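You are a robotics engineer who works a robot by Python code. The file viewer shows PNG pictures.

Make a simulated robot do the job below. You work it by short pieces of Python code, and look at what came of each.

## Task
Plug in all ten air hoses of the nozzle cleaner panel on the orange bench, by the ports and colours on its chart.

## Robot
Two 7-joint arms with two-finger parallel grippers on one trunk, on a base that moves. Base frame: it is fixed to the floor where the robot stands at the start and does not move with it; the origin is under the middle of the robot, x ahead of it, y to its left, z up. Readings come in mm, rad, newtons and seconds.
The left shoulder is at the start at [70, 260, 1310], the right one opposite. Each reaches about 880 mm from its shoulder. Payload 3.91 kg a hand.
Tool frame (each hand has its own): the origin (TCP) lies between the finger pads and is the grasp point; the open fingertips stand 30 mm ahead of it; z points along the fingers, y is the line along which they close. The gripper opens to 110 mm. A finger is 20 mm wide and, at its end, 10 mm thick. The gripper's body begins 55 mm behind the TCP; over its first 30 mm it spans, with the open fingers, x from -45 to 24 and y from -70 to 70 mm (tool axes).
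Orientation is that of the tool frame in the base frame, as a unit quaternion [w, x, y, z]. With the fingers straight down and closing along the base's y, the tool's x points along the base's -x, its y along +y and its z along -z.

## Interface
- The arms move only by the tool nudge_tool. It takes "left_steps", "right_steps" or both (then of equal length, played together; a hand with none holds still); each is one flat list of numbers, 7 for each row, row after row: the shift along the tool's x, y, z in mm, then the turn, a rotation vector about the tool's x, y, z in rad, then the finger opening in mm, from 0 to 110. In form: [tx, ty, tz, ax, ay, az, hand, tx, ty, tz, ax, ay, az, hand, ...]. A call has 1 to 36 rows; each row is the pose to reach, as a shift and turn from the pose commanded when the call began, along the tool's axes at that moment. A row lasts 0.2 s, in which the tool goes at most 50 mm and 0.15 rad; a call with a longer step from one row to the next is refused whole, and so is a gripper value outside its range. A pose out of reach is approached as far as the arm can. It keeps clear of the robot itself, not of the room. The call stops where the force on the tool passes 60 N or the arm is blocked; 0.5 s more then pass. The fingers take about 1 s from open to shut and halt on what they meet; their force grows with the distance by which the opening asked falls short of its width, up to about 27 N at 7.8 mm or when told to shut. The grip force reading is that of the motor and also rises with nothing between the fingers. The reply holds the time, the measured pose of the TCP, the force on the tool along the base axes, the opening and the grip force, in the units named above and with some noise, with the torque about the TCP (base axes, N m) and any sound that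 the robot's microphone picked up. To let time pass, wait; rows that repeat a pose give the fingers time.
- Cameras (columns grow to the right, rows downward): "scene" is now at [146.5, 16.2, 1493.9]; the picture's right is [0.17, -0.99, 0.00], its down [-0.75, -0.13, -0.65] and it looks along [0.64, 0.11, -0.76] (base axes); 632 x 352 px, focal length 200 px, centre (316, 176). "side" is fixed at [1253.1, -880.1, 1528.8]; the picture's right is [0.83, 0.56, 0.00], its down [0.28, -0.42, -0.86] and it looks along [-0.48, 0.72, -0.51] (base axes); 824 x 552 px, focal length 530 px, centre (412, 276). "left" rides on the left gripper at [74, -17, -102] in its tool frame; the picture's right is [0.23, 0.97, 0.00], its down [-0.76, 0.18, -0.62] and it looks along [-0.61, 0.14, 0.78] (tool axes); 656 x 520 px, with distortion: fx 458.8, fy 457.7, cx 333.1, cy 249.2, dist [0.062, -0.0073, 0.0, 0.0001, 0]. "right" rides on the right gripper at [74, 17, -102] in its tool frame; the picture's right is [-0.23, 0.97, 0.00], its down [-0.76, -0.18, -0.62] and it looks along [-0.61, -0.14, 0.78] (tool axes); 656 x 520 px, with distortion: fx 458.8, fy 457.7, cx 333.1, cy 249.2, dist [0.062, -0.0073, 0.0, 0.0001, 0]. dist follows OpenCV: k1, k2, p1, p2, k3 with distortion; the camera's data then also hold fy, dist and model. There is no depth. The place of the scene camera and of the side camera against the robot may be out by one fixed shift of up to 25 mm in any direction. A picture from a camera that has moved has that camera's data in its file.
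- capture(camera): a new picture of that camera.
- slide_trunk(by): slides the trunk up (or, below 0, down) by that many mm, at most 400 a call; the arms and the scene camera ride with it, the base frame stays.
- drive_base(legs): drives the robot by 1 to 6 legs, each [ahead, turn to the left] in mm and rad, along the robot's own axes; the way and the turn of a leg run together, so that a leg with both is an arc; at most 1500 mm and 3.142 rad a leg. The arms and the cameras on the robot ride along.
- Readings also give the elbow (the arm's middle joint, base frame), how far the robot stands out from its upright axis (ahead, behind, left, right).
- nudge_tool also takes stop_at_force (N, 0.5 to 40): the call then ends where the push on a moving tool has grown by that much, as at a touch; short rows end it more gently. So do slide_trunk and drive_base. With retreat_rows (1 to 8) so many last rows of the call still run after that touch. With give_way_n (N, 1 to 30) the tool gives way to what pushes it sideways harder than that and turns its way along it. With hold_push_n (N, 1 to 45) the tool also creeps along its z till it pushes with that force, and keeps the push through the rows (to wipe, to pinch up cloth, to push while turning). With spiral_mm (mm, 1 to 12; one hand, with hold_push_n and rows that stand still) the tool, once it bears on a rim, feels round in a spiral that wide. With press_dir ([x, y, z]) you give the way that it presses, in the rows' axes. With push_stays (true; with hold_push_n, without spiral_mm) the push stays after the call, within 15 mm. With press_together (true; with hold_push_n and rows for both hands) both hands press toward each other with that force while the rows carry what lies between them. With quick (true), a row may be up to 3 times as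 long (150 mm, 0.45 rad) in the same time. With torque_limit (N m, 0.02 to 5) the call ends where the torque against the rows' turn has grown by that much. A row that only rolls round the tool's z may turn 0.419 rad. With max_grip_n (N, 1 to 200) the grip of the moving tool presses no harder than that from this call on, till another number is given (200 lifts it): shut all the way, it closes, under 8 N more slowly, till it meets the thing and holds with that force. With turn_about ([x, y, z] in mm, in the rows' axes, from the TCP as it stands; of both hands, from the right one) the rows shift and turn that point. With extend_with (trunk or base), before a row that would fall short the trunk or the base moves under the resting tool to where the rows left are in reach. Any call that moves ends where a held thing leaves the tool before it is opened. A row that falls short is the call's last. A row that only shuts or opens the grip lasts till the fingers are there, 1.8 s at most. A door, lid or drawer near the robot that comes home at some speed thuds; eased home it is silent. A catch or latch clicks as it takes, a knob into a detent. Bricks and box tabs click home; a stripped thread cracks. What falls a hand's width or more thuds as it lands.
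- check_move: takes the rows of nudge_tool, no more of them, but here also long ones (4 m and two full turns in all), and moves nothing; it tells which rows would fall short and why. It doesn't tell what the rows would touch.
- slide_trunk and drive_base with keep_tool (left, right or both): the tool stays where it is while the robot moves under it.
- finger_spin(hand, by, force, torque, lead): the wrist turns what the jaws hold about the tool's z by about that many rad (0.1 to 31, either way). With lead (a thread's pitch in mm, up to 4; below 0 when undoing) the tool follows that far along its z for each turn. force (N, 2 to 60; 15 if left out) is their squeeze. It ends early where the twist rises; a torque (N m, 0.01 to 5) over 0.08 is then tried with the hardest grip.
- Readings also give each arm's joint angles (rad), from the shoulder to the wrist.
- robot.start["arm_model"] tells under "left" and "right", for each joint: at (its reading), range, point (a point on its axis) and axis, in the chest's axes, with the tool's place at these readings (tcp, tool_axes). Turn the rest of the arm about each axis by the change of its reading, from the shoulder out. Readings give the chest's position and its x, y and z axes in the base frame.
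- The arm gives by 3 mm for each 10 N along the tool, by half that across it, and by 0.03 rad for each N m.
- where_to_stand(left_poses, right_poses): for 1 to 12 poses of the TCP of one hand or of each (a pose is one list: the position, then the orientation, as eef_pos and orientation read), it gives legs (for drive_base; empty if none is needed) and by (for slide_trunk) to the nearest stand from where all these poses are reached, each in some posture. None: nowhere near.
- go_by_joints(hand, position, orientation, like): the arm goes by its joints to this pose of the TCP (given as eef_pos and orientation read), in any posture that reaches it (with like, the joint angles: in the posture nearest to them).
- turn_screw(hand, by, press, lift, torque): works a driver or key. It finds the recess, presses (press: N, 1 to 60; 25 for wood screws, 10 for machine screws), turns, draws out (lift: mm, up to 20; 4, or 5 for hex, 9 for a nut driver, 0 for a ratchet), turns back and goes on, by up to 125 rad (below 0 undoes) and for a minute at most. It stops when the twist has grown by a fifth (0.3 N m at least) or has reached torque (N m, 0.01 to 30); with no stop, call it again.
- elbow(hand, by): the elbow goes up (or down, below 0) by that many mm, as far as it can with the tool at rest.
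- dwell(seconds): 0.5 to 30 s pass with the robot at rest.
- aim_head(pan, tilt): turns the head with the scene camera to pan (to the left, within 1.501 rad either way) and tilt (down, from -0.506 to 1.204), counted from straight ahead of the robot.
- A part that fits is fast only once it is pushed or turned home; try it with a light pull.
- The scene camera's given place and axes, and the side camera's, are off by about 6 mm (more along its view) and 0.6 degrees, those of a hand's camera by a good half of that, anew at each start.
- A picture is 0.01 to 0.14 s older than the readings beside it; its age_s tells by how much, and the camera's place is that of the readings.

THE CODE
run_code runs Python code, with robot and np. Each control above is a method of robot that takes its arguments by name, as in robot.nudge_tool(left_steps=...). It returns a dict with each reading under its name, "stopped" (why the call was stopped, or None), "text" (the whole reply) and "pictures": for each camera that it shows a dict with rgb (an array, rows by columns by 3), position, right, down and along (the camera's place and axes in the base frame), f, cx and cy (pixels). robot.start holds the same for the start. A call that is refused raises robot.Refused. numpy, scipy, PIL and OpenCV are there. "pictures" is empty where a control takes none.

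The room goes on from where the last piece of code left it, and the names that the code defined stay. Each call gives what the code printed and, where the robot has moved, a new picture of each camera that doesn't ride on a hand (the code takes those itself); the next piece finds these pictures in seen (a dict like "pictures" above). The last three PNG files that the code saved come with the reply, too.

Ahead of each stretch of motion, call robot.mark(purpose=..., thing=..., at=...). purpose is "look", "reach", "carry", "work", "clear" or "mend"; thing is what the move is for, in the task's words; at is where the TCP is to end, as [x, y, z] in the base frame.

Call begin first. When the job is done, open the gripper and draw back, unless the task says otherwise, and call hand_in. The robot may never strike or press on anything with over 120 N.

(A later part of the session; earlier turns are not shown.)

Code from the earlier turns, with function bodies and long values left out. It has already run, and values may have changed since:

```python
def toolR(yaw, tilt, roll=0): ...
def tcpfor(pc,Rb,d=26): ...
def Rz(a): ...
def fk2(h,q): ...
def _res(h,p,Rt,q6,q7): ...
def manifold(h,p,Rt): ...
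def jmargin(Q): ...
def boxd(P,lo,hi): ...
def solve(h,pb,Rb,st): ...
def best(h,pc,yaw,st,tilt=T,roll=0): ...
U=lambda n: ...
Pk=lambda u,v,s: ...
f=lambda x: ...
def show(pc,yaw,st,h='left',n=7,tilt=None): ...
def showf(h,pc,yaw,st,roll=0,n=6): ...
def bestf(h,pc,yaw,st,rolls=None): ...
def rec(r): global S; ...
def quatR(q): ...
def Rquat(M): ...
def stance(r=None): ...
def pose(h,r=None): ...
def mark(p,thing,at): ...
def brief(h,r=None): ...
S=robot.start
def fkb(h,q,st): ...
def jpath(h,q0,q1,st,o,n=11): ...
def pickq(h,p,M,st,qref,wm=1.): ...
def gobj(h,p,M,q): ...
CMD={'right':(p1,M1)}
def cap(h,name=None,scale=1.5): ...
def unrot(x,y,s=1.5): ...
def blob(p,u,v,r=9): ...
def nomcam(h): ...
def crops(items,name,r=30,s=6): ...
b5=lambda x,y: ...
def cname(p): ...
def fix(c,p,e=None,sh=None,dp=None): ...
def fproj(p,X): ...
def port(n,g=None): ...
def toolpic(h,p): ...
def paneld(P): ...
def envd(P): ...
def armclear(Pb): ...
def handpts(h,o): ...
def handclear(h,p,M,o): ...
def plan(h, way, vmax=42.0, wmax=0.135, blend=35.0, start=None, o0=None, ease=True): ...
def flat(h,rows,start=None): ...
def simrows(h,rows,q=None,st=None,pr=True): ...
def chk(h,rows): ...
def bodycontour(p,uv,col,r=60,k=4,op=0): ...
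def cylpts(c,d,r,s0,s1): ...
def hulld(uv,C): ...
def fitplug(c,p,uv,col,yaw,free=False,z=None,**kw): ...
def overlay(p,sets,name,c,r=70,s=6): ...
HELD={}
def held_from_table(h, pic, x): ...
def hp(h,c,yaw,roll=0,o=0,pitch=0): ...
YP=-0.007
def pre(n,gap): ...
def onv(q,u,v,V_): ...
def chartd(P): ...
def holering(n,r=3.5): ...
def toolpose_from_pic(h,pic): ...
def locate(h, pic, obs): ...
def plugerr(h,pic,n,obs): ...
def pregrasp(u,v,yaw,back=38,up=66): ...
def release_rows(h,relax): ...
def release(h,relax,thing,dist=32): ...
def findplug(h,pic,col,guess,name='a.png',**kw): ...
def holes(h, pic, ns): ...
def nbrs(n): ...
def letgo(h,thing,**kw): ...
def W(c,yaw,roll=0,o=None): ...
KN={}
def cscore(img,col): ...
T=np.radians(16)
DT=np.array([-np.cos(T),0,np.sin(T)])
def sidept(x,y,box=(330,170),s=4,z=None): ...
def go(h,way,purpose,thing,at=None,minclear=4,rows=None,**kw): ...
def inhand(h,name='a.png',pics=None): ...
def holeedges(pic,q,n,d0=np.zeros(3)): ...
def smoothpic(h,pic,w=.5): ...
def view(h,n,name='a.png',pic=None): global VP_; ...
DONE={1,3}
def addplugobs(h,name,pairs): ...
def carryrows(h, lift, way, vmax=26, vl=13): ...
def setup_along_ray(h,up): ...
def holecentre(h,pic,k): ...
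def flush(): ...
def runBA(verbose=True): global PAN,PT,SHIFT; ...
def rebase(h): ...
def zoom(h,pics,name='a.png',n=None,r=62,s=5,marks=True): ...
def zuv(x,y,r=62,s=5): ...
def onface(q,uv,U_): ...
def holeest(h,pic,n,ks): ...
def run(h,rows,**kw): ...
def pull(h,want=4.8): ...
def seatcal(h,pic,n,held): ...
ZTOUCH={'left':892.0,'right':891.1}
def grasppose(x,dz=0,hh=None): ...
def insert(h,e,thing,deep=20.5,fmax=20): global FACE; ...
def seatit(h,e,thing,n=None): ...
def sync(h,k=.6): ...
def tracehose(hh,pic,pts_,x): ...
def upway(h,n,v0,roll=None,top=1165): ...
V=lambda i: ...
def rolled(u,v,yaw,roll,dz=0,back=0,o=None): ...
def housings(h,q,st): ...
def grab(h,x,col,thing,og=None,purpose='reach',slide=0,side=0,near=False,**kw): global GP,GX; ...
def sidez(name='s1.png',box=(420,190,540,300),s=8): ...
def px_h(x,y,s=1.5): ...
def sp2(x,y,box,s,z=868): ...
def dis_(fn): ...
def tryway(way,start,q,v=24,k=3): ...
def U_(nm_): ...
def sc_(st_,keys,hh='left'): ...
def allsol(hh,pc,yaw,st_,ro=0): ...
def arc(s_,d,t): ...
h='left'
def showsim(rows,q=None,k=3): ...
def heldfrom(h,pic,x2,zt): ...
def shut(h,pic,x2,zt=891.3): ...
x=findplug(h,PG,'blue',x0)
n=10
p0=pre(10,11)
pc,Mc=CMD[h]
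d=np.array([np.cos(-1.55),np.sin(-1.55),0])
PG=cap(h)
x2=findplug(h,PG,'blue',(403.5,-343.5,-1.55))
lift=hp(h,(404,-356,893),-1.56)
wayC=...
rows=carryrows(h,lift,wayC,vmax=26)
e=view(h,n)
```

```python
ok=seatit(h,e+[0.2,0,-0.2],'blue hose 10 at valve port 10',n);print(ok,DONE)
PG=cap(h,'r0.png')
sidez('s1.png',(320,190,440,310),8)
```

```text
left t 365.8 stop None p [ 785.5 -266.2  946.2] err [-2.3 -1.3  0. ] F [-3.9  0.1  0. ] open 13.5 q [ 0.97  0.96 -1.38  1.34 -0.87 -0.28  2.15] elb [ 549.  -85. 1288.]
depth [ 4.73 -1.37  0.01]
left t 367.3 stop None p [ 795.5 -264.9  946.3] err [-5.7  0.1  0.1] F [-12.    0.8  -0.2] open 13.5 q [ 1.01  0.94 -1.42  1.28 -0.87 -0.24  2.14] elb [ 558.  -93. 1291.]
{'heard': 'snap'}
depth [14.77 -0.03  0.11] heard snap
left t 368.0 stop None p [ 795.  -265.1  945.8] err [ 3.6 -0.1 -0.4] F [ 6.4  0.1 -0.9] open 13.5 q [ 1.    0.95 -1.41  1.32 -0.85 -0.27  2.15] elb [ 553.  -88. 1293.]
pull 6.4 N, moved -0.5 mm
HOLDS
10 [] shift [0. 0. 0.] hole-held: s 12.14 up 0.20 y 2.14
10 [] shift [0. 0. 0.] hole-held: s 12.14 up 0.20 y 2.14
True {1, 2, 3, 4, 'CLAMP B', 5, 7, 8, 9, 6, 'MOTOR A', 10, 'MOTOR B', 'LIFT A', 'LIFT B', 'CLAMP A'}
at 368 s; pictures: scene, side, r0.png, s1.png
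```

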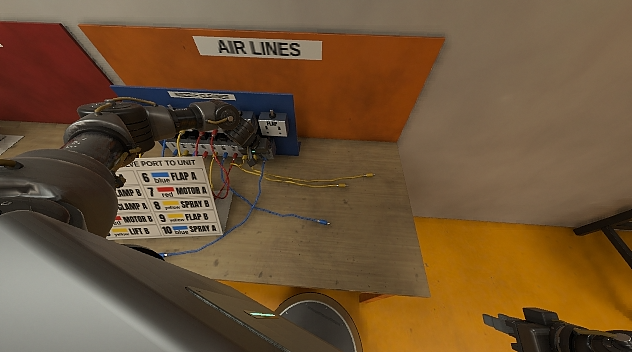

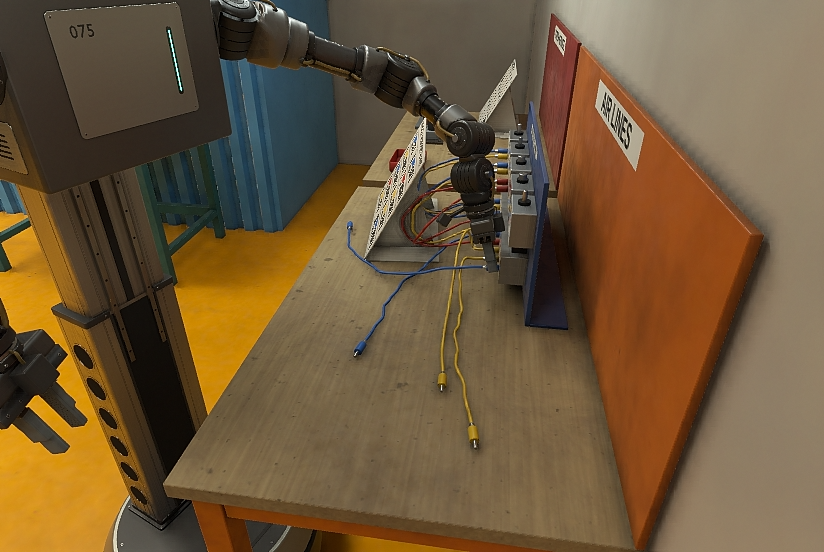

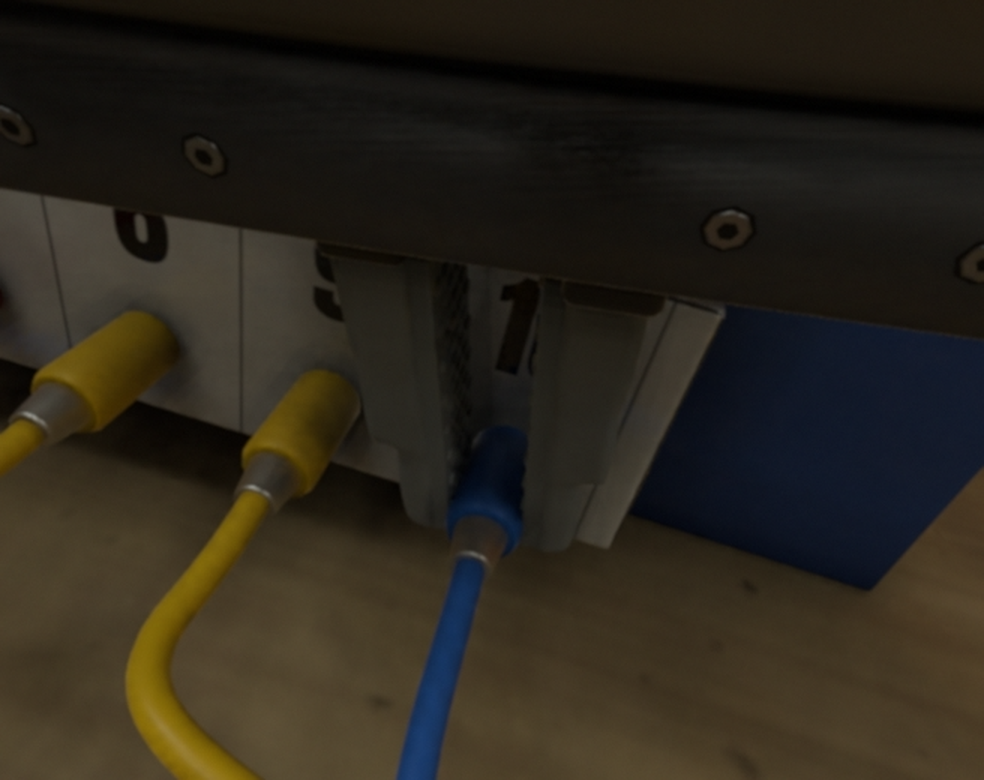

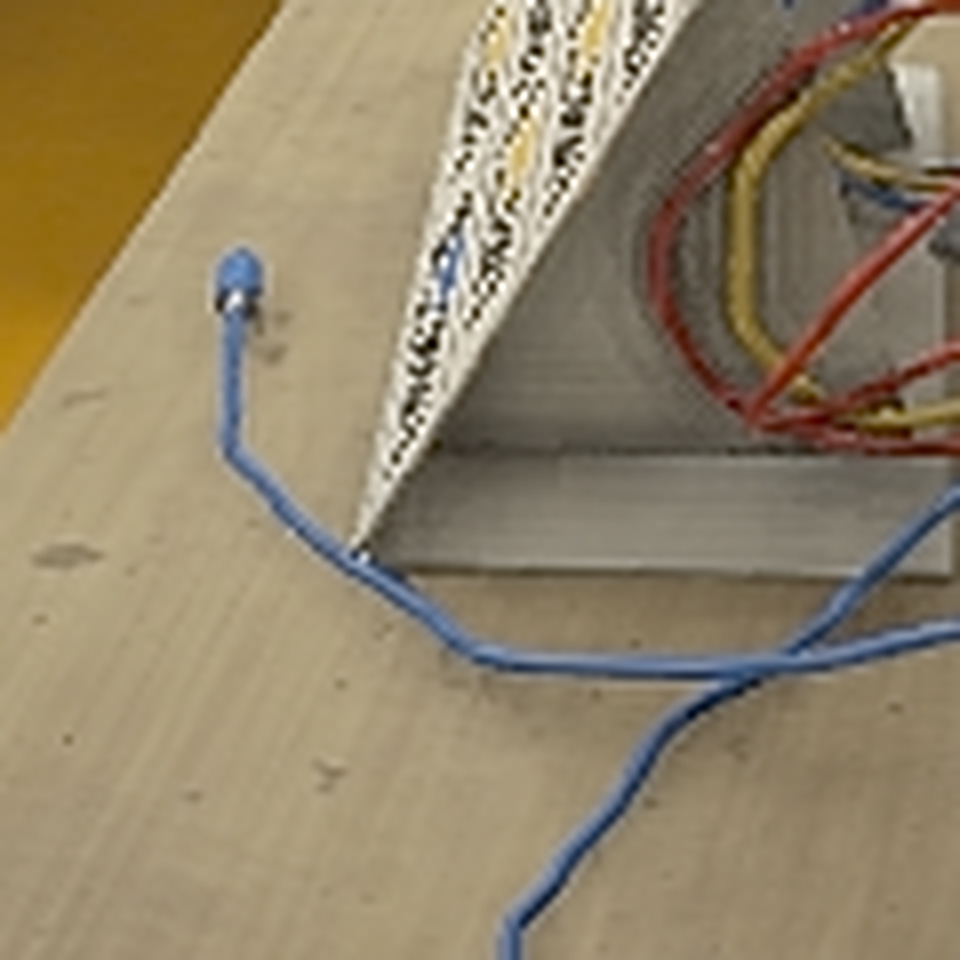

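```python
a_=sidept(239,275,(320,190),8);b_=sidept(232,350,(320,190),8);print(a_,b_,np.arctan2(*(a_-b_)[[1,0]]))
x0=np.array([a_[0],a_[1]-5,np.arctan2(*(a_-b_)[[1,0]])]);KN['blue1 L']=x0
st0=stance()
for hd_ in (0.6,0.75,0.9,1.05,1.2):
    st_=(st0[0],st0[1],hd_,st0[3])
    print(hd_,bestf('right',np.array([x0[0],x0[1],868]),x0[2],st_),bestf('right',np.array(U_('SPRAY A')[0]),0,st_,rolls=(0.15,0.27)))
print(pose('right'),S['right_joint angles'])
```

```text
[392.49  17.66 867.6 ] [405.06 -42.48 867.6 ] 1.7768608662457788
0.6 (-9, None, None) (np.float64(0.40680137066430144), array([ 1.2 ,  0.01, -0.66,  0.45, -0.92, -0.9 ,  1.94]), 0.27)
0.75 (-9, None, None) (np.float64(0.521631283991252), array([ 0.91,  0.12, -0.12,  0.93, -0.92, -1.37,  1.74]), 0.27)
0.9 (np.float64(0.13012614149428675), array([ 0.84, -0.27, -0.82,  0.51, -0.72, -0.85,  0.6 ]), 0) (np.float64(0.4452504055099462), array([ 0.76,  0.16,  0.22,  1.17, -1.02, -1.56,  1.68]), 0.27)
1.05 (np.float64(0.3866139933764122), array([ 0.96, -0.01, -1.32,  0.81, -0.95, -0.55,  1.32]), 0) (np.float64(0.3134200696249221), array([ 0.57,  0.17,  0.29,  1.49, -0.03, -1.69,  0.78]), 0.27)
1.2 (np.float64(0.603678183506806), array([ 1.12,  0.2 , -1.75,  1.12, -0.85, -0.36,  1.8 ]), 0) (np.float64(0.25187047542515395), array([ 0.47,  0.22,  0.51,  1.63, -0.04, -1.76,  0.72]), 0.27)
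(array([ 275.16, -938.4 , 1040.  ]), array([[-0.96, -0.08,  0.26],
       [-0.05,  0.99,  0.12],
       [-0.27,  0.1 , -0.96]])) [0.836, 1.302, -1.325, 2.428, -1.059, -0.527, 2.046]
at 368 s; pictures: none, as the robot has not moved
```

```python
def rotpose(pM,st0,st1):
    a=st1[2]-st0[2];Z=np.array([[np.cos(a),-np.sin(a),0],[np.sin(a),np.cos(a),0],[0,0,1]])
    return (Z@(pM[0]-[st0[0],st0[1],0])+[st1[0],st1[1],0],Z@pM[1])
HELD['right']=np.array([0,-0.4,25.2])
hsave=h;h='right'
x0=np.array([392.5,12,1.85]);n='SPRAY A';vn=port(n)[1]
def simall(st_,pr=False):
    s_=rotpose(pose('right'),st0,st_);print('start',s_[0])
    wayA=[W((440,-330,975),1.6,0.05),W((405,-150,935),1.8,0.0),pregrasp(*x0,back=30,up=52)]
    rA=plan(h,wayA,start=s_,o0=29)
    o=simrows(h,rA,q=np.array(S['right_joint angles']),st=st_)
    pg,Mg=grasppose(x0)
    o2=simrows(h,plan(h,[(pg,Mg,29)],start=wayA[-1][:2]),q=o[-1][0],st=st_)
    wayC=[hp(h,(395,5,900),1.85),hp(h,(410,-80,965),1.75,0.05,0,0.1),hp(h,(470,-220,1040),1.45,0.15,0,0.15),hp(h,(600,-300,1120),1.0,0.22,0,0.15),hp(h,(730,-255,1150),0.5,0.22,0,0.08),hp(h,(765,vn-15,1125),0.15,0.2)]+upway(h,n,0,roll=0.2)
    rC=plan(h,wayC,vmax=26,start=(pg,Mg),o0=0)
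    o3=simrows(h,rC,q=o2[-1][0],st=st_)
    if pr:
        for i,oo in enumerate(o3):
            if i%3==0 or i==len(o3)-1 or not oo[1]: print(i,np.round(rC[i][0]),np.round(oo[0],2),oo[1],np.round(oo[2:]))
for hd_ in (1.05,1.15,1.25):
    print('==',hd_);simall((st0[0],st0[1],hd_,st0[3]),hd_==1.15)
h=hsave
```

```text
== 1.05
start [ 558.64 -405.81 1040.  ]
sim rows 13 ok True minmargin 0.03 clear arm/chart/panel/table [103.  50. 224.  51.] qend [ 1.06  0.12 -1.44  1.15 -1.09 -0.5   1.57] elb [ 544. -293. 1239.]
sim rows 3 ok True minmargin 0.38 clear arm/chart/panel/table [104.  35. 353.  -1.] qend [ 1.03 -0.02 -1.5   0.79 -0.92 -0.39  1.37] elb [ 491. -273. 1226.]
sim rows 32 ok False minmargin 0.02 clear arm/chart/panel/table [100.  35.  25.  11.] qend [ 1.09  0.75 -0.98  1.29 -1.45 -0.66  2.98] elb [ 705. -459. 1298.]
== 1.15
start [ 546.43 -360.88 1040.  ]
sim rows 12 ok True minmargin 0.02 clear arm/chart/panel/table [ 93.  50. 236.  51.] qend [ 1.04  0.26 -1.42  1.29 -1.11 -0.54  1.67] elb [ 565. -280. 1235.]
sim rows 3 ok True minmargin 0.41 clear arm/chart/panel/table [ 94.  35. 353.  -1.] qend [ 1.01  0.14 -1.47  0.99 -0.93 -0.45  1.47] elb [ 522. -263. 1219.]
sim rows 32 ok False minmargin 0.02 clear arm/chart/panel/table [90. 35. 25. 11.] qend [ 0.96  0.9  -0.85  1.38 -1.45 -0.65  2.98] elb [ 716. -461. 1291.]
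0 [395.   3. 903.] [ 1.02  0.16 -1.46  1.05 -0.97 -0.48  1.51] True [ 97.  45. 356.  11.]
3 [405. -46. 957.] [ 1.01  0.35 -1.38  1.48 -1.12 -0.6   1.78] True [ 90.  67. 350.  65.]
6 [ 420. -108.  998.] [ 0.98  0.53 -1.32  1.85 -1.22 -0.67  2.05] True [110.  80. 338. 106.]
9 [ 447. -171. 1031.] [ 0.97  0.7  -1.29  2.14 -1.31 -0.7   2.35] True [141.  87. 315. 139.]
12 [ 477. -231. 1065.] [ 0.99  0.87 -1.28  2.39 -1.36 -0.7   2.62] True [130.  93. 288. 172.]
15 [ 532. -269. 1101.] [ 1.1   1.1  -1.33  2.49 -1.29 -0.62  2.75] True [168. 102. 239. 208.]
17 [ 569. -293. 1124.] [ 2.04  1.13 -2.55  2.49 -0.68 -0.61  2.68] False [195. 117. 211. 231.]
18 [ 589. -303. 1136.] [ 2.13  1.22 -2.55  2.49 -0.77 -0.56  2.71] False [194. 125. 198. 243.]
21 [ 659. -288. 1157.] [ 2.26  1.25 -2.54  2.34 -0.9  -0.4   2.91] True [199. 115. 149. 264.]
23 [ 704. -270. 1168.] [ 1.18  1.3  -1.1   2.17 -1.43 -0.36  2.98] False [187. 122. 107. 275.]
24 [ 725. -256. 1169.] [ 1.2   1.27 -1.1   2.05 -1.45 -0.35  2.98] False [186. 124.  88. 276.]
25 [ 738. -235. 1163.] [ 1.21  1.2  -1.11  1.91 -1.45 -0.36  2.98] False [176. 121.  74. 270.]
26 [ 749. -214. 1156.] [ 1.22  1.13 -1.12  1.76 -1.45 -0.37  2.98] False [158. 116.  61. 263.]
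27 [ 758. -194. 1144.] [ 1.21  1.06 -1.11  1.6  -1.45 -0.4   2.98] False [140.  98.  49. 251.]
28 [ 764. -180. 1124.] [ 1.14  0.99 -1.03  1.49 -1.45 -0.48  2.98] False [122.  73.  42. 231.]
29 [ 771. -175. 1100.] [ 1.05  0.94 -0.94  1.43 -1.45 -0.56  2.98] False [109.  53.  35. 207.]
30 [ 779. -174. 1076.] [ 0.98  0.91 -0.87  1.4  -1.45 -0.63  2.98] False [100.  38.  27. 183.]
31 [ 781. -174. 1069.] [ 0.96  0.9  -0.85  1.38 -1.45 -0.65  2.98] False [ 98.  35.  25. 176.]
== 1.25
start [ 529.8  -317.39 1040.  ]
sim rows 12 ok True minmargin 0.02 clear arm/chart/panel/table [128.  50. 246.  51.] qend [ 1.46  0.27 -2.27  1.51 -0.61 -0.24  2.19] elb [ 561. -197. 1358.]
sim rows 3 ok True minmargin 0.28 clear arm/chart/panel/table [106.  35. 353.  -1.] qend [ 1.34  0.16 -2.29  1.24 -0.55 -0.14  2.12] elb [ 523. -190. 1312.]
sim rows 32 ok False minmargin 0.02 clear arm/chart/panel/table [92. 35. 25. 11.] qend [ 0.77  1.03 -0.66  1.48 -1.45 -0.64  2.98] elb [ 723. -463. 1286.]
at 368 s; pictures: none, as the robot has not moved
```

```python
def branch(hh,pc,yaw,st_,ro):
    Rb=toolR(yaw,T,ro);Q,P_,C_=solve(hh,tcpfor(np.array(pc,float),Rb),Rb,st_)
    if len(Q)==0: return None
    sco=np.minimum(jmargin(Q),C_/100);ok_=(Q[:,2]<-0.6)&(Q[:,4]<0)&(Q[:,6]>0)&(Q[:,1]<1.6)
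    if not ok_.any(): return None
    i=np.argmax(np.where(ok_,sco,-9));return round(float(sco[i]),2),np.round(Q[i],2)
for st_ in [(st0[0],st0[1],0.95,1420),(st0[0],st0[1],1.05,1420),(140,-450,0.9,1420),(160,-420,0.8,1420),(st0[0],st0[1],0.75,1420)]:
    print(np.round(st_,2),branch('right',(392,12,868),1.85,st_,0))
    for ro in (0.27,0.4,0.55):
        print('   ',ro,branch('right',(789,-173,1045),0,st_,ro),branch('right',(770,-180,1110),0.1,st_,ro))
```

```text
[ 103.58 -505.33    0.95 1420.  ] (0.21, array([ 0.87, -0.19, -0.95,  0.58, -0.85, -0.75,  0.76]))
    0.27 (0.1, array([ 1.09,  0.64, -0.95,  1.25, -1.37, -0.69,  2.88])) None
    0.4 (0.18, array([ 0.97,  0.7 , -0.83,  1.37, -1.25, -0.7 ,  2.82])) (0.03, array([ 1.09,  0.75, -0.87,  1.52, -1.44, -0.6 ,  2.96]))
    0.55 (0.3, array([ 0.8 ,  0.74, -0.66,  1.48, -1.1 , -0.71,  2.7 ])) (0.13, array([ 0.94,  0.81, -0.72,  1.62, -1.29, -0.6 ,  2.87]))
[ 103.58 -505.33    1.05 1420.  ] (0.39, array([ 0.98, -0.01, -1.35,  0.8 , -0.95, -0.5 ,  1.26]))
    0.27 (0.04, array([ 0.99,  0.78, -0.84,  1.37, -1.43, -0.7 ,  2.96])) None
    0.4 (0.13, array([ 0.81,  0.8 , -0.61,  1.48, -1.34, -0.75,  2.85])) None
    0.55 (0.18, array([ 0.73,  0.91, -0.68,  1.59, -1.05, -0.65,  2.82])) (0.06, array([ 0.82,  0.96, -0.63,  1.73, -1.29, -0.58,  2.94]))
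[ 140.  -450.     0.9 1420. ] (0.29, array([ 0.89, -0.11, -1.33,  0.93, -0.99, -0.65,  1.27]))
    0.27 None None
    0.4 (0.02, array([ 0.83,  0.69, -0.66,  1.6 , -1.44, -0.8 ,  2.96])) None
    0.55 (0.16, array([ 0.71,  0.77, -0.63,  1.7 , -1.19, -0.75,  2.84])) None
[ 160.  -420.     0.8 1420. ] (0.22, array([ 0.82, -0.18, -1.3 ,  0.96, -1.  , -0.75,  1.21]))
    0.27 None None
    0.4 None None
    0.55 (0.17, array([ 0.71,  0.67, -0.61,  1.73, -1.27, -0.8 ,  2.83])) None
[ 103.58 -505.33    0.75 1420.  ] None
    0.27 (0.26, array([ 1.26,  0.34, -1.23,  0.94, -1.2 , -0.55,  2.74])) (0.12, array([ 1.39,  0.4 , -1.29,  1.15, -1.34, -0.45,  2.87]))
    0.4 (0.33, array([ 1.13,  0.41, -1.01,  1.09, -1.14, -0.65,  2.66])) (0.17, array([ 1.26,  0.48, -1.1 ,  1.26, -1.29, -0.53,  2.82]))
    0.55 (0.44, array([ 0.97,  0.46, -0.8 ,  1.22, -1.03, -0.7 ,  2.52])) (0.25, array([ 1.14,  0.55, -0.97,  1.38, -1.18, -0.55,  2.75]))
at 368 s; pictures: none, as the robot has not moved
```

```python
h='left'
letgo(h,'blue hose 10 at valve port 10'); sync(h)
way=[W((762,-290,1005),-0.25,-0.15),W((690,-370,1050),-0.8,-0.1),W((605,-410,1065),-1.2,-0.05)]
rows=plan(h,way);o=showsim(rows)
r=go(h,way,'clear','left hand, away from the panel',rows=rows);sync(h)
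mark('reach','blue hose 10, free end',[392,12,891])
r=robot.drive_base(legs=[[0,1.05-stance()[2]]]);rec(r);print(r['stopped'],stance())
for k in CMD:CMD[k]=pose(k)
h='right';YT=.38
x0=np.array([392.5,12,1.85])
wayA=[W((450,-310,975),1.6,0.05),W((408,-150,935),1.8,0.0),pregrasp(*x0,back=30,up=52)]
rowsA=plan(h,wayA);o=showsim(rowsA);chk(h,rowsA)
```

```text
left t 369.9 stop None p [ 785.4 -260.7  976.1] err [-0.7 -0.4 -0.5] F [0.4 0.3 0.2] open 26.7 q [ 1.03  1.01 -1.38  1.42 -0.93 -0.29  2.21] elb [ 549.  -71. 1305.]
sim rows 11 ok True minmargin 0.17 clear arm/chart/panel/table [69. 90. 16. 95.] qend [ 1.25  0.95 -1.42  2.18 -1.3  -0.26  1.88] elb [ 577.  -97. 1348.]
0 [ 778. -267.  990.] [ 1.05  1.03 -1.38  1.47 -0.96 -0.28  2.18] True [69. 95. 16. 95.]
3 [ 733. -311. 1045.] [ 1.15  1.06 -1.38  1.72 -1.1  -0.25  2.06] True [ 82.  95.  55. 150.]
6 [ 685. -362. 1074.] [ 1.22  1.02 -1.39  1.9  -1.21 -0.23  1.94] True [ 92. 121.  96. 180.]
9 [ 611. -399. 1089.] [ 1.25  0.96 -1.41  2.15 -1.29 -0.25  1.88] True [ 91. 151. 165. 196.]
10 [ 604. -403. 1090.] [ 1.25  0.95 -1.42  2.18 -1.3  -0.26  1.88] True [ 90. 155. 173. 197.]
sim rows 11 ok True minmargin 0.17 clear arm/chart/panel/table [69. 90. 16. 95.] qend [ 1.25  0.95 -1.42  2.18 -1.3  -0.26  1.88] elb [ 577.  -97. 1348.]
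left t 372.6 stop None p [ 604.4 -402.1 1089.4] err [ 0.9  0.8 -0.6] F [-0.4  0.1 -0.1] open 28.8 q [ 1.31  0.96 -1.5   2.18 -1.25 -0.25  1.89] elb [ 581. -100. 1361.]
None (np.float64(100.3280367991903), np.float64(-506.12189740419285), np.float64(1.0575643141200888), np.float64(1419.0))
sim rows 12 ok True minmargin 0.07 clear arm/chart/panel/table [103.  50. 227.  51.] qend [ 1.06  0.14 -1.43  1.15 -1.09 -0.5   1.57] elb [ 544. -293. 1239.]
0 [ 539. -388. 1034.] [ 0.85  1.22 -1.34  2.43 -1.12 -0.58  2.11] True [211. 207. 227. 140.]
3 [ 452. -310.  999.] [ 0.93  0.75 -1.47  2.34 -1.4  -0.77  2.45] True [145. 135. 314. 106.]
6 [ 420. -195.  969.] [ 0.96  0.49 -1.43  1.94 -1.32 -0.71  2.12] True [136.  69. 339.  78.]
9 [405. -75. 949.] [ 1.02  0.26 -1.42  1.43 -1.17 -0.59  1.74] True [103.  57. 350.  58.]
11 [402. -22. 942.] [ 1.06  0.14 -1.43  1.15 -1.09 -0.5   1.57] True [106.  50. 352.  51.]
every row is in reach
at 377 s; pictures: scene, side
```

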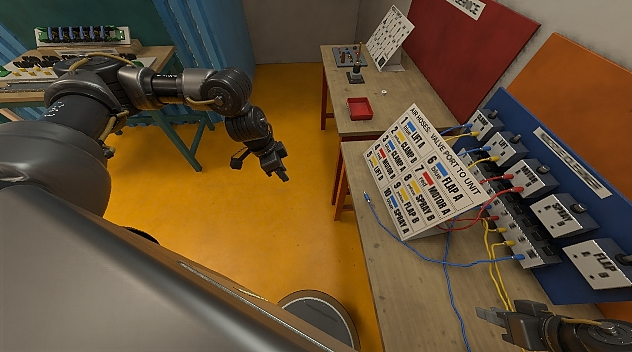

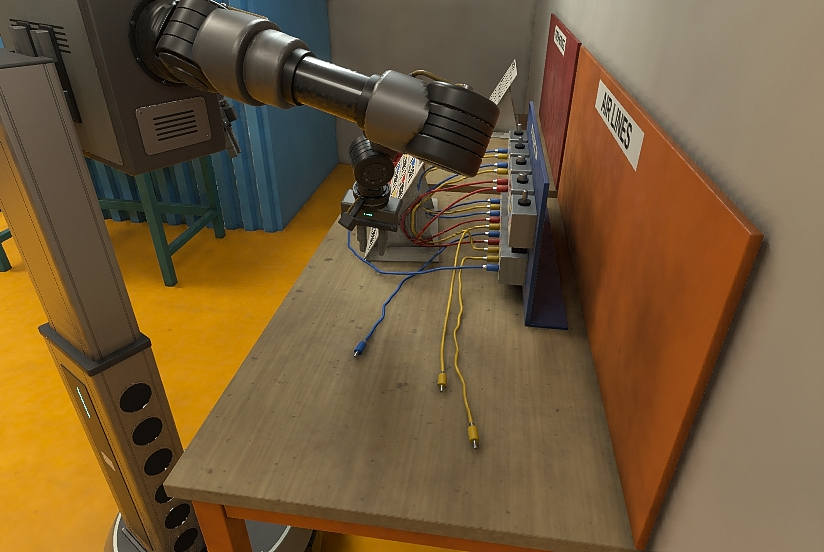

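```python
r=go(h,wayA,'reach','blue hose 10, free end',rows=rowsA)
sync(h)
xs=[]
for i in range(3):
    PG=cap(h,'r0.png');xs.append(findplug(h,PG,'blue',x0))
x=np.mean(xs,0);print(x)
```

```text
sim rows 12 ok True minmargin 0.07 clear arm/chart/panel/table [103.  50. 227.  51.] qend [ 1.06  0.14 -1.43  1.15 -1.09 -0.5   1.57] elb [ 544. -293. 1239.]
right t 379.7 stop None p [401.9 -24.3 944.3] err [-0.5 -1.9  1.8] F [0.  0.8 0.1] open 28.7 q [ 1.14  0.14 -1.59  1.19 -1.03 -0.41  1.68] elb [ 549. -286. 1261.]
plug [394.89  11.34   1.76] rms 0.42
plug [394.89  11.33   1.76] rms 0.42
plug [394.89  11.32   1.76] rms 0.39
[394.89  11.33   1.76]
at 380 s; pictures: scene, side, r0.png, a.png
```

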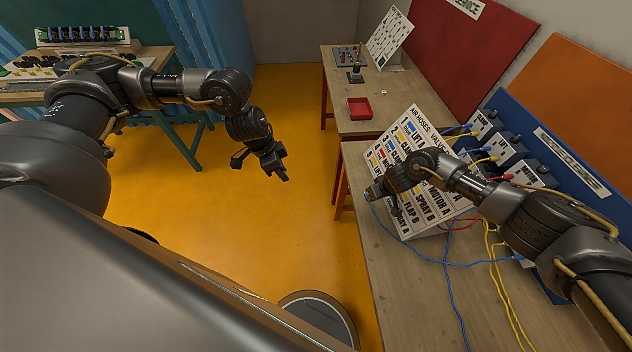

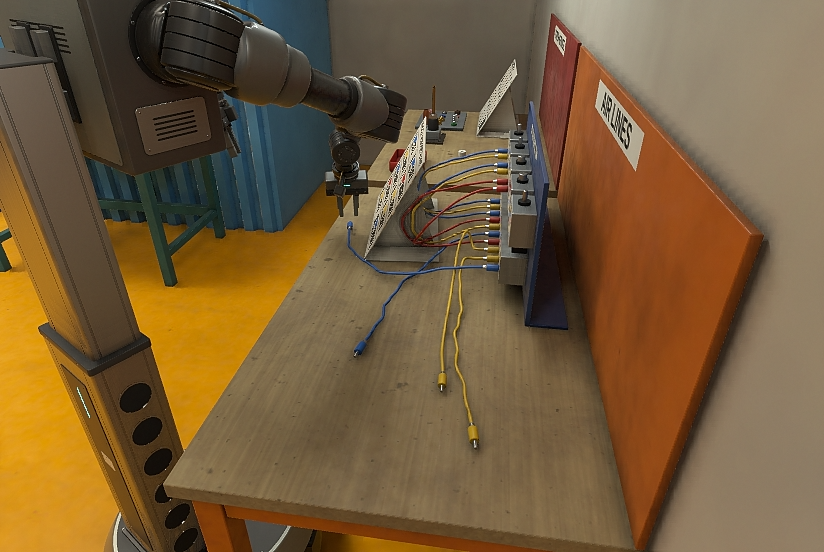

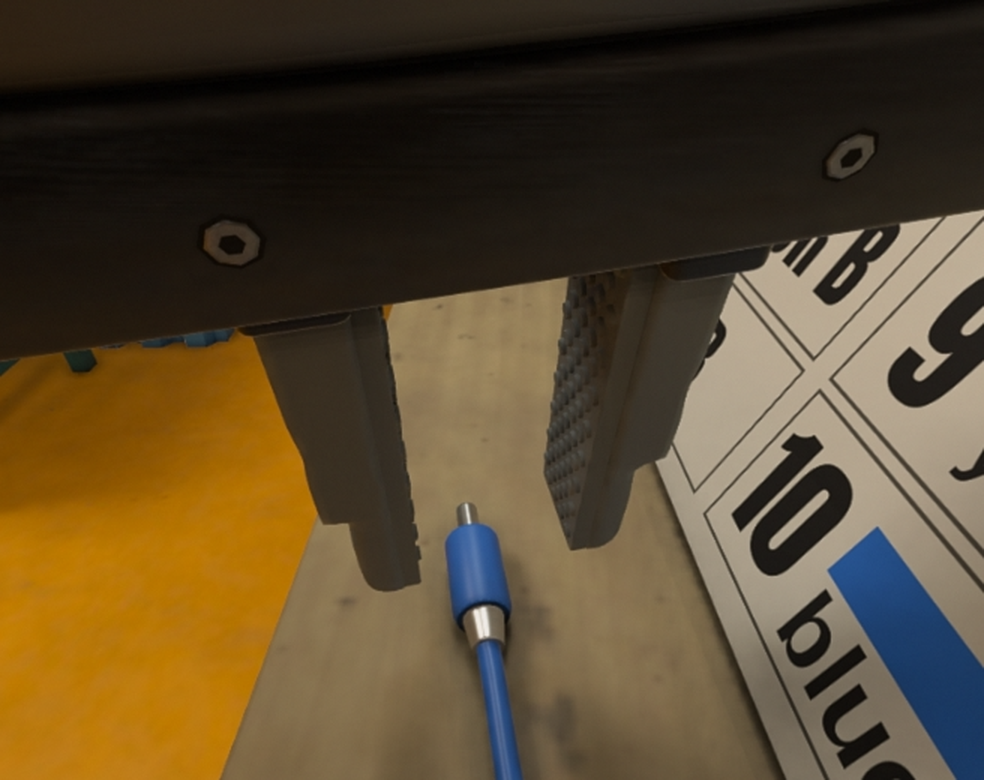

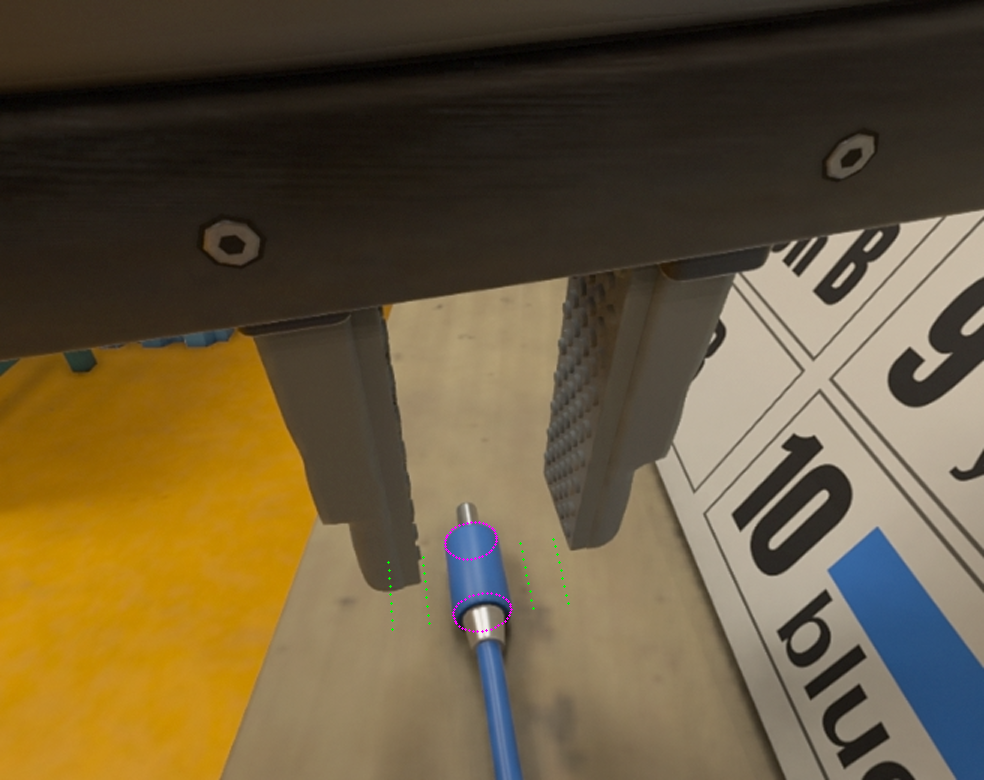

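```python
SW={'right':(5.9,6.8,7.8),'left':(7.0,8.2,9.4)}
def grab2(h,x,col,thing,og=27):
    pg,Mg=grasppose(x,hh=h);d=np.array([np.cos(x[2]),np.sin(x[2]),0])
    rows=plan(h,[(pg+[0,0,30]-5*d,Mg,og),(pg+[0,0,7],Mg,og)],blend=18)+[(pg+[0,0,2.5],Mg,og),(pg,Mg,og)]
    o=simrows(h,rows);assert all(k[1] for k in o)
    mark('reach',thing,pg);r=run(h,rows);assert not r['stopped']
    Fz=r[h+'_wrist_force'][2];assert Fz<14
    pic=cap(h);x2=findplug(h,pic,col,x,name='b.png');shut(h,pic,x2,zt=891.3)
    s_=HELD[h]@DT;dz=-1.0 if Fz<2 else 0
    if not SW[h][0]<=s_<=SW[h][2]:
        ds=s_-SW[h][1];print('shift',ds)
        pg=pg+ds*d
        r=run(h,[(pg-0.6*ds*d+[0,0,1.8],Mg,og),(pg+[0,0,1.6],Mg,og),(pg+[0,0,dz],Mg,og)])
        pic=cap(h);x2=findplug(h,pic,col,x2,name='b.png');shut(h,pic,x2,zt=891.3)
    r=run(h,[(pg+[0,0,dz],Mg,0)])
    inhand(h)
    return x2
BACK=0.6;ZTOUCH['right']=891.0
x2=grab2(h,x,'blue','blue hose 10, free end');print(HELD)
```

```text
sim rows 5 ok True minmargin 0.40 clear arm/chart/panel/table [109.  34. 355.  -1.] qend [ 1.07 -0.01 -1.64  0.84 -0.89 -0.34  1.58] elb [ 495. -269. 1236.]
right t 381.2 stop None p [398.3   5.3 891.6] err [2.1 1.  1.3] F [-0.5 -1.1  4.6] open 27.1 q [ 1.07  0.   -1.62  0.85 -0.89 -0.35  1.56] elb [ 498. -269. 1237.]
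plug [394.91  10.11   1.76] rms 0.72
in tool [-0.27  2.48 25.25] s 7.22
right t 382.0 stop None p [396.9   4.5 892.8] err [0.7 0.2 2.5] F [ 0.9 -1.2  5.8] open 13.7 q [ 1.07  0.   -1.62  0.85 -0.89 -0.35  1.57] elb [ 499. -269. 1233.]
{'right': array([-0.27, -0.4 , 25.25]), 'left': array([-0.08,  0.  , 25.93])}
at 382 s; pictures: scene, side, b.png, a.png
```

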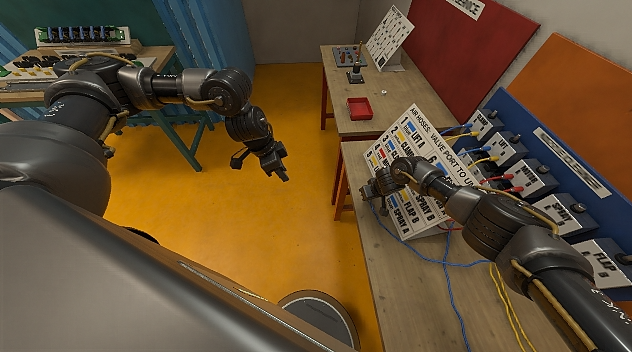

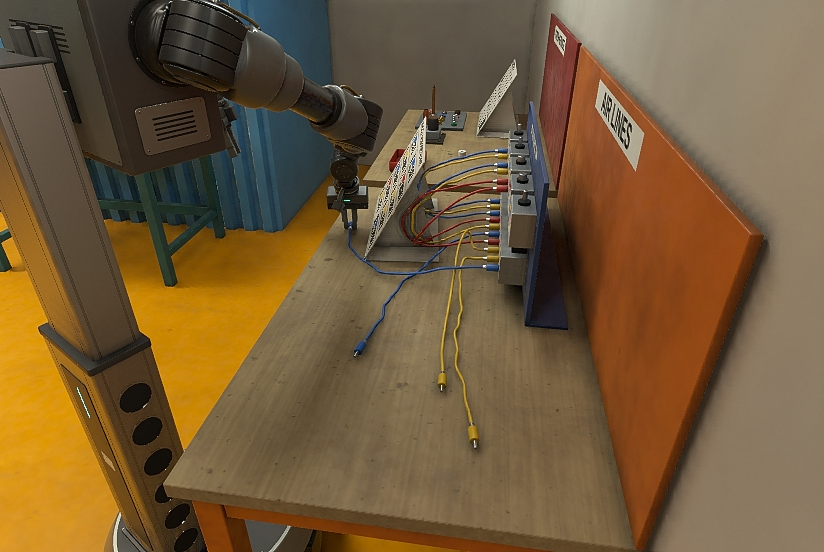

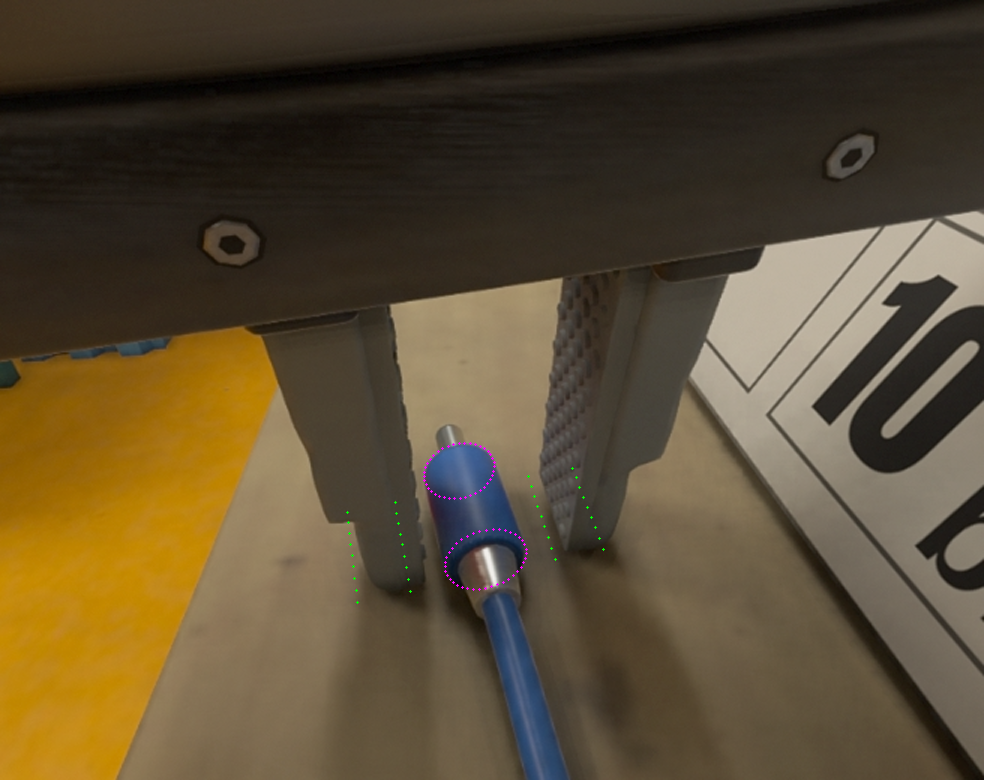

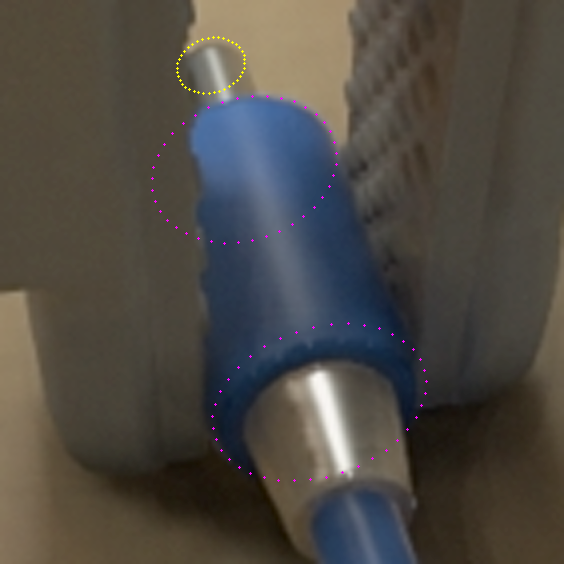

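```python
n='SPRAY A';vn=port(n)[1]
lift=hp(h,(396,6,900),1.76)
way1=[hp(h,(408,-50,985),1.72,0.05,0,0.1),hp(h,(432,-115,1065),1.6,0.12,0,0.18)]
rows1=carryrows(h,lift,way1,vmax=24);o=showsim(rows1)
stA=stance();stB=(stA[0],stA[1],0.6,stA[3])
for a in np.linspace(stA[2],0.6,6):
    pM=rotpose(rows1[-1][:2],stA,(stA[0],stA[1],a));print(round(a,2),np.round(pM[0]),np.round(handclear(h,pM[0],pM[1],14)))
sB=rotpose(rows1[-1][:2],stA,stB)
way2=[hp(h,(660,-275,1125),0.8,0.2,0,0.15),hp(h,(742,-225,1140),0.42,0.25,0,0.06),hp(h,(768,vn-8,1105),0.14,0.25),hp(h,pre(n,11)+[0,1,0],YP,0.25)]
rows2=plan(h,way2,vmax=24,start=sB,o0=0)
o2=simrows(h,rows2,q=o[-1][0],st=stB)
for i,oo in enumerate(o2): print(i,np.round(rows2[i][0]),np.round(oo[0],2),oo[1],np.round(oo[2:]))
for ro in (0.15,0.25,0.35):
    w=hp(h,pre(n,-13),YP,ro);print(ro,handclear(h,w[0],w[1],14))
print(dis_(paneld))
```

```text
sim rows 13 ok True minmargin 0.17 clear arm/chart/panel/table [113.  45. 331.   8.] qend [ 1.2   0.53 -1.37  2.02 -1.29 -0.56  2.36] elb [ 662. -375. 1301.]
0 [396.   3. 900.] [ 1.08  0.01 -1.61  0.89 -0.92 -0.37  1.59] True [113.  45. 358.   8.]
3 [399.  -9. 934.] [ 1.11  0.1  -1.57  1.09 -1.   -0.43  1.69] True [116.  60. 357.  42.]
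6 [407. -43. 985.] [ 1.13  0.25 -1.5   1.44 -1.09 -0.52  1.88] True [117.  80. 353.  93.]
9 [ 420.  -86. 1040.] [ 1.16  0.41 -1.42  1.77 -1.2  -0.56  2.12] True [143. 100. 340. 148.]
12 [ 435. -126. 1087.] [ 1.2   0.53 -1.37  2.02 -1.29 -0.56  2.36] True [175. 115. 331. 195.]
1.06 [ 435. -126. 1087.] [115. 331. 194.]
0.97 [ 468. -159. 1087.] [ 89. 300. 194.]
0.87 [ 498. -194. 1087.] [ 67. 271. 194.]
0.78 [ 525. -231. 1087.] [ 67. 245. 194.]
0.69 [ 549. -271. 1087.] [ 96. 224. 194.]
0.6 [ 568. -313. 1087.] [129. 207. 194.]
sim rows 15 ok True minmargin 0.11 clear arm/chart/panel/table [108.  37.  25. 176.] qend [ 1.37 -0.02 -1.41  0.43 -1.08 -0.33  2.54] elb [ 588. -440. 1349.]
0 [ 578. -310. 1094.] [ 1.22  0.53 -1.36  2.   -1.3  -0.54  2.38] True [242. 127. 200. 202.]
1 [ 596. -304. 1107.] [ 1.25  0.53 -1.35  1.95 -1.31 -0.51  2.43] True [239. 121. 186. 214.]
2 [ 615. -298. 1120.] [ 1.28  0.52 -1.33  1.9  -1.33 -0.48  2.47] True [238. 116. 173. 227.]
3 [ 634. -292. 1133.] [ 1.3   0.52 -1.31  1.84 -1.34 -0.46  2.51] True [239. 113. 162. 240.]
4 [ 654. -285. 1144.] [ 1.33  0.5  -1.3   1.77 -1.35 -0.44  2.54] True [233. 109. 149. 251.]
5 [ 673. -274. 1151.] [ 1.35  0.48 -1.29  1.68 -1.36 -0.42  2.57] True [222. 107. 133. 258.]
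6 [ 693. -261. 1155.] [ 1.37  0.44 -1.29  1.56 -1.36 -0.41  2.59] True [210. 107. 114. 262.]
7 [ 713. -249. 1158.] [ 1.4   0.4  -1.29  1.43 -1.35 -0.4   2.6 ] True [199. 108.  96. 265.]
8 [ 731. -234. 1159.] [ 1.42  0.34 -1.3   1.29 -1.34 -0.39  2.61] True [188. 113.  78. 266.]
9 [ 745. -217. 1150.] [ 1.42  0.27 -1.32  1.12 -1.32 -0.39  2.62] True [174. 112.  63. 257.]
10 [ 755. -200. 1137.] [ 1.42  0.19 -1.34  0.95 -1.28 -0.39  2.63] True [161. 100.  51. 244.]
11 [ 764. -188. 1119.] [ 1.42  0.12 -1.36  0.79 -1.23 -0.38  2.62] True [145.  77.  42. 226.]
12 [ 772. -182. 1098.] [ 1.4   0.06 -1.38  0.65 -1.17 -0.37  2.6 ] True [128.  57.  34. 204.]
13 [ 779. -178. 1075.] [ 1.38  0.   -1.4   0.5  -1.1  -0.35  2.56] True [113.  41.  27. 182.]
14 [ 781. -177. 1069.] [ 1.37 -0.02 -1.41  0.43 -1.08 -0.33  2.54] True [108.  37.  25. 176.]
0.15 (np.float64(53.308163913884755), np.float64(1.0708570368847177), np.float64(175.31505027603203))
0.25 (np.float64(56.26143295616846), np.float64(1.0719855686280653), np.float64(173.83565691260287))
0.35 (np.float64(60.108245618430416), np.float64(1.0743257994884061), np.float64(172.4688822695864))
np min|self boxd P 814, -299, 900 870, 156, 969 CALL boxd P 824, -370, 1025 870, 228, 1105 CALL boxd P 836, -335, 1105 862, 192, 1138 CALL boxd P 866 -402 ZT 878, 254, 1180 CALL boxd P 995 -900 ZT 1030, 345, 1420 CALL 0 CALL ;
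at 382 s; pictures: none, as the robot has not moved
```

```python
for hd_ in (0.72,0.78):
    stB=(stA[0],stA[1],hd_,stA[3]);sB=rotpose(rows1[-1][:2],stA,stB)
    way2=[hp(h,(560,-270,1100),1.15,0.2,0,0.17),hp(h,(670,-280,1128),0.85,0.25,0,0.13),hp(h,(745,-228,1130),0.48,0.3,0,0.05),hp(h,(770,vn-8,1095),0.16,0.3),hp(h,pre(n,11)+[0,1,0],YP,0.3),hp(h,pre(n,-20)+[0,1,0],YP,0.3)]
    rows2=plan(h,way2,vmax=24,start=sB,o0=0)
    o2=simrows(h,rows2,q=o[-1][0],st=stB)
    for i,oo in enumerate(o2):
        if i%2==0 or i==len(o2)-1: print(i,np.round(rows2[i][0]),np.round(oo[0],2),oo[1],np.round(oo[2:]))
```

```text
sim rows 17 ok True minmargin 0.15 clear arm/chart/panel/table [ 80.  48.  -6. 175.] qend [ 1.33  0.26 -1.36  0.71 -1.08 -0.38  2.63] elb [ 643. -467. 1337.]
0 [ 546. -265. 1097.] [ 1.21  0.55 -1.36  2.04 -1.3  -0.54  2.4 ] True [213.  92. 227. 204.]
2 [ 577. -283. 1126.] [ 1.26  0.64 -1.31  2.07 -1.32 -0.45  2.51] True [237. 106. 204. 233.]
4 [ 623. -287. 1139.] [ 1.28  0.7  -1.28  1.98 -1.32 -0.39  2.51] True [238. 106. 168. 246.]
6 [ 670. -285. 1149.] [ 1.31  0.71 -1.26  1.85 -1.32 -0.35  2.53] True [212. 113. 132. 256.]
8 [ 710. -260. 1152.] [ 1.34  0.64 -1.26  1.64 -1.32 -0.35  2.58] True [187. 114.  98. 259.]
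10 [ 744. -228. 1145.] [ 1.36  0.54 -1.27  1.39 -1.3  -0.37  2.65] True [163. 116.  63. 252.]
12 [ 763. -194. 1118.] [ 1.35  0.4  -1.3   1.14 -1.25 -0.42  2.73] True [140.  85.  43. 224.]
14 [ 783. -180. 1077.] [ 1.32  0.31 -1.33  0.92 -1.15 -0.45  2.74] True [108.  48.  23. 184.]
16 [ 812. -178. 1068.] [ 1.33  0.26 -1.36  0.71 -1.08 -0.38  2.63] True [ 80.  64.  -6. 175.]
sim rows 18 ok True minmargin 0.14 clear arm/chart/panel/table [ 80.  48.  -6. 175.] qend [ 1.31  0.38 -1.34  0.86 -1.11 -0.41  2.71] elb [ 663. -476. 1333.]
0 [ 532. -241. 1093.] [ 1.21  0.56 -1.36  2.05 -1.3  -0.55  2.4 ] True [198.  76. 240. 201.]
2 [ 557. -274. 1117.] [ 1.23  0.67 -1.32  2.14 -1.32 -0.49  2.53] True [225. 103. 220. 225.]
4 [ 600. -285. 1133.] [ 1.26  0.75 -1.28  2.1  -1.32 -0.42  2.56] True [231. 105. 186. 240.]
6 [ 646. -289. 1145.] [ 1.28  0.8  -1.26  2.   -1.31 -0.37  2.56] True [226. 110. 149. 252.]
8 [ 690. -274. 1151.] [ 1.31  0.77 -1.25  1.83 -1.32 -0.35  2.6 ] True [199. 114. 116. 258.]
10 [ 729. -245. 1151.] [ 1.34  0.69 -1.25  1.6  -1.32 -0.35  2.65] True [175. 116.  80. 258.]
12 [ 754. -210. 1133.] [ 1.35  0.57 -1.28  1.36 -1.3  -0.4   2.75] True [152. 107.  52. 240.]
14 [ 771. -185. 1097.] [ 1.32  0.46 -1.31  1.14 -1.23 -0.46  2.82] True [125.  62.  35. 204.]
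16 [ 805. -178. 1069.] [ 1.31  0.39 -1.34  0.9  -1.12 -0.43  2.74] True [ 86.  58.   1. 176.]
17 [ 812. -178. 1068.] [ 1.31  0.38 -1.34  0.86 -1.11 -0.41  2.71] True [ 80.  64.  -6. 175.]
at 382 s; pictures: none, as the robot has not moved
```

```python
r=go(h,way1,'carry','blue hose 10 to SPRAY A',rows=rows1,at=pre(n,11));sync(h)
r=robot.drive_base(legs=[[0,0.73-stance()[2]]]);rec(r);print(r['stopped'],stance(),S['right_opening'])
for k in CMD:CMD[k]=pose(k)
print(pose(h)[0])
inhand(h)
sidez('s1.png',(280,100,560,450),3.2)
```

```text
sim rows 13 ok True minmargin 0.17 clear arm/chart/panel/table [113.  45. 331.   8.] qend [ 1.2   0.53 -1.37  2.02 -1.29 -0.56  2.36] elb [ 662. -375. 1301.]
(resync)
right t 384.1 stop stopped in row 9 (right hand): the held thing left the tool; the commanded pose is now the measured one p [406.3 -37.3 979.6] err [ -28.3   89.  -107.8] F [-0.2 -0.8  0. ] open 0.3 q [ 1.13  0.25 -1.5   1.41 -1.08 -0.51  1.85] elb [ 579. -307. 1261.]
Traceback (most recent call last):
  File "code154", line 1, in <module>
    r=go(h,way1,'carry','blue hose 10 to SPRAY A',rows=rows1,at=pre(n,11));sync(h)
  File "code41", line 23, in go
    r=run(h,rows[i:i+36]);assert not r['stopped']
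                                 ^^^^^^^^^^^^^^^^
AssertionError
at 384 s; pictures: scene, side
```

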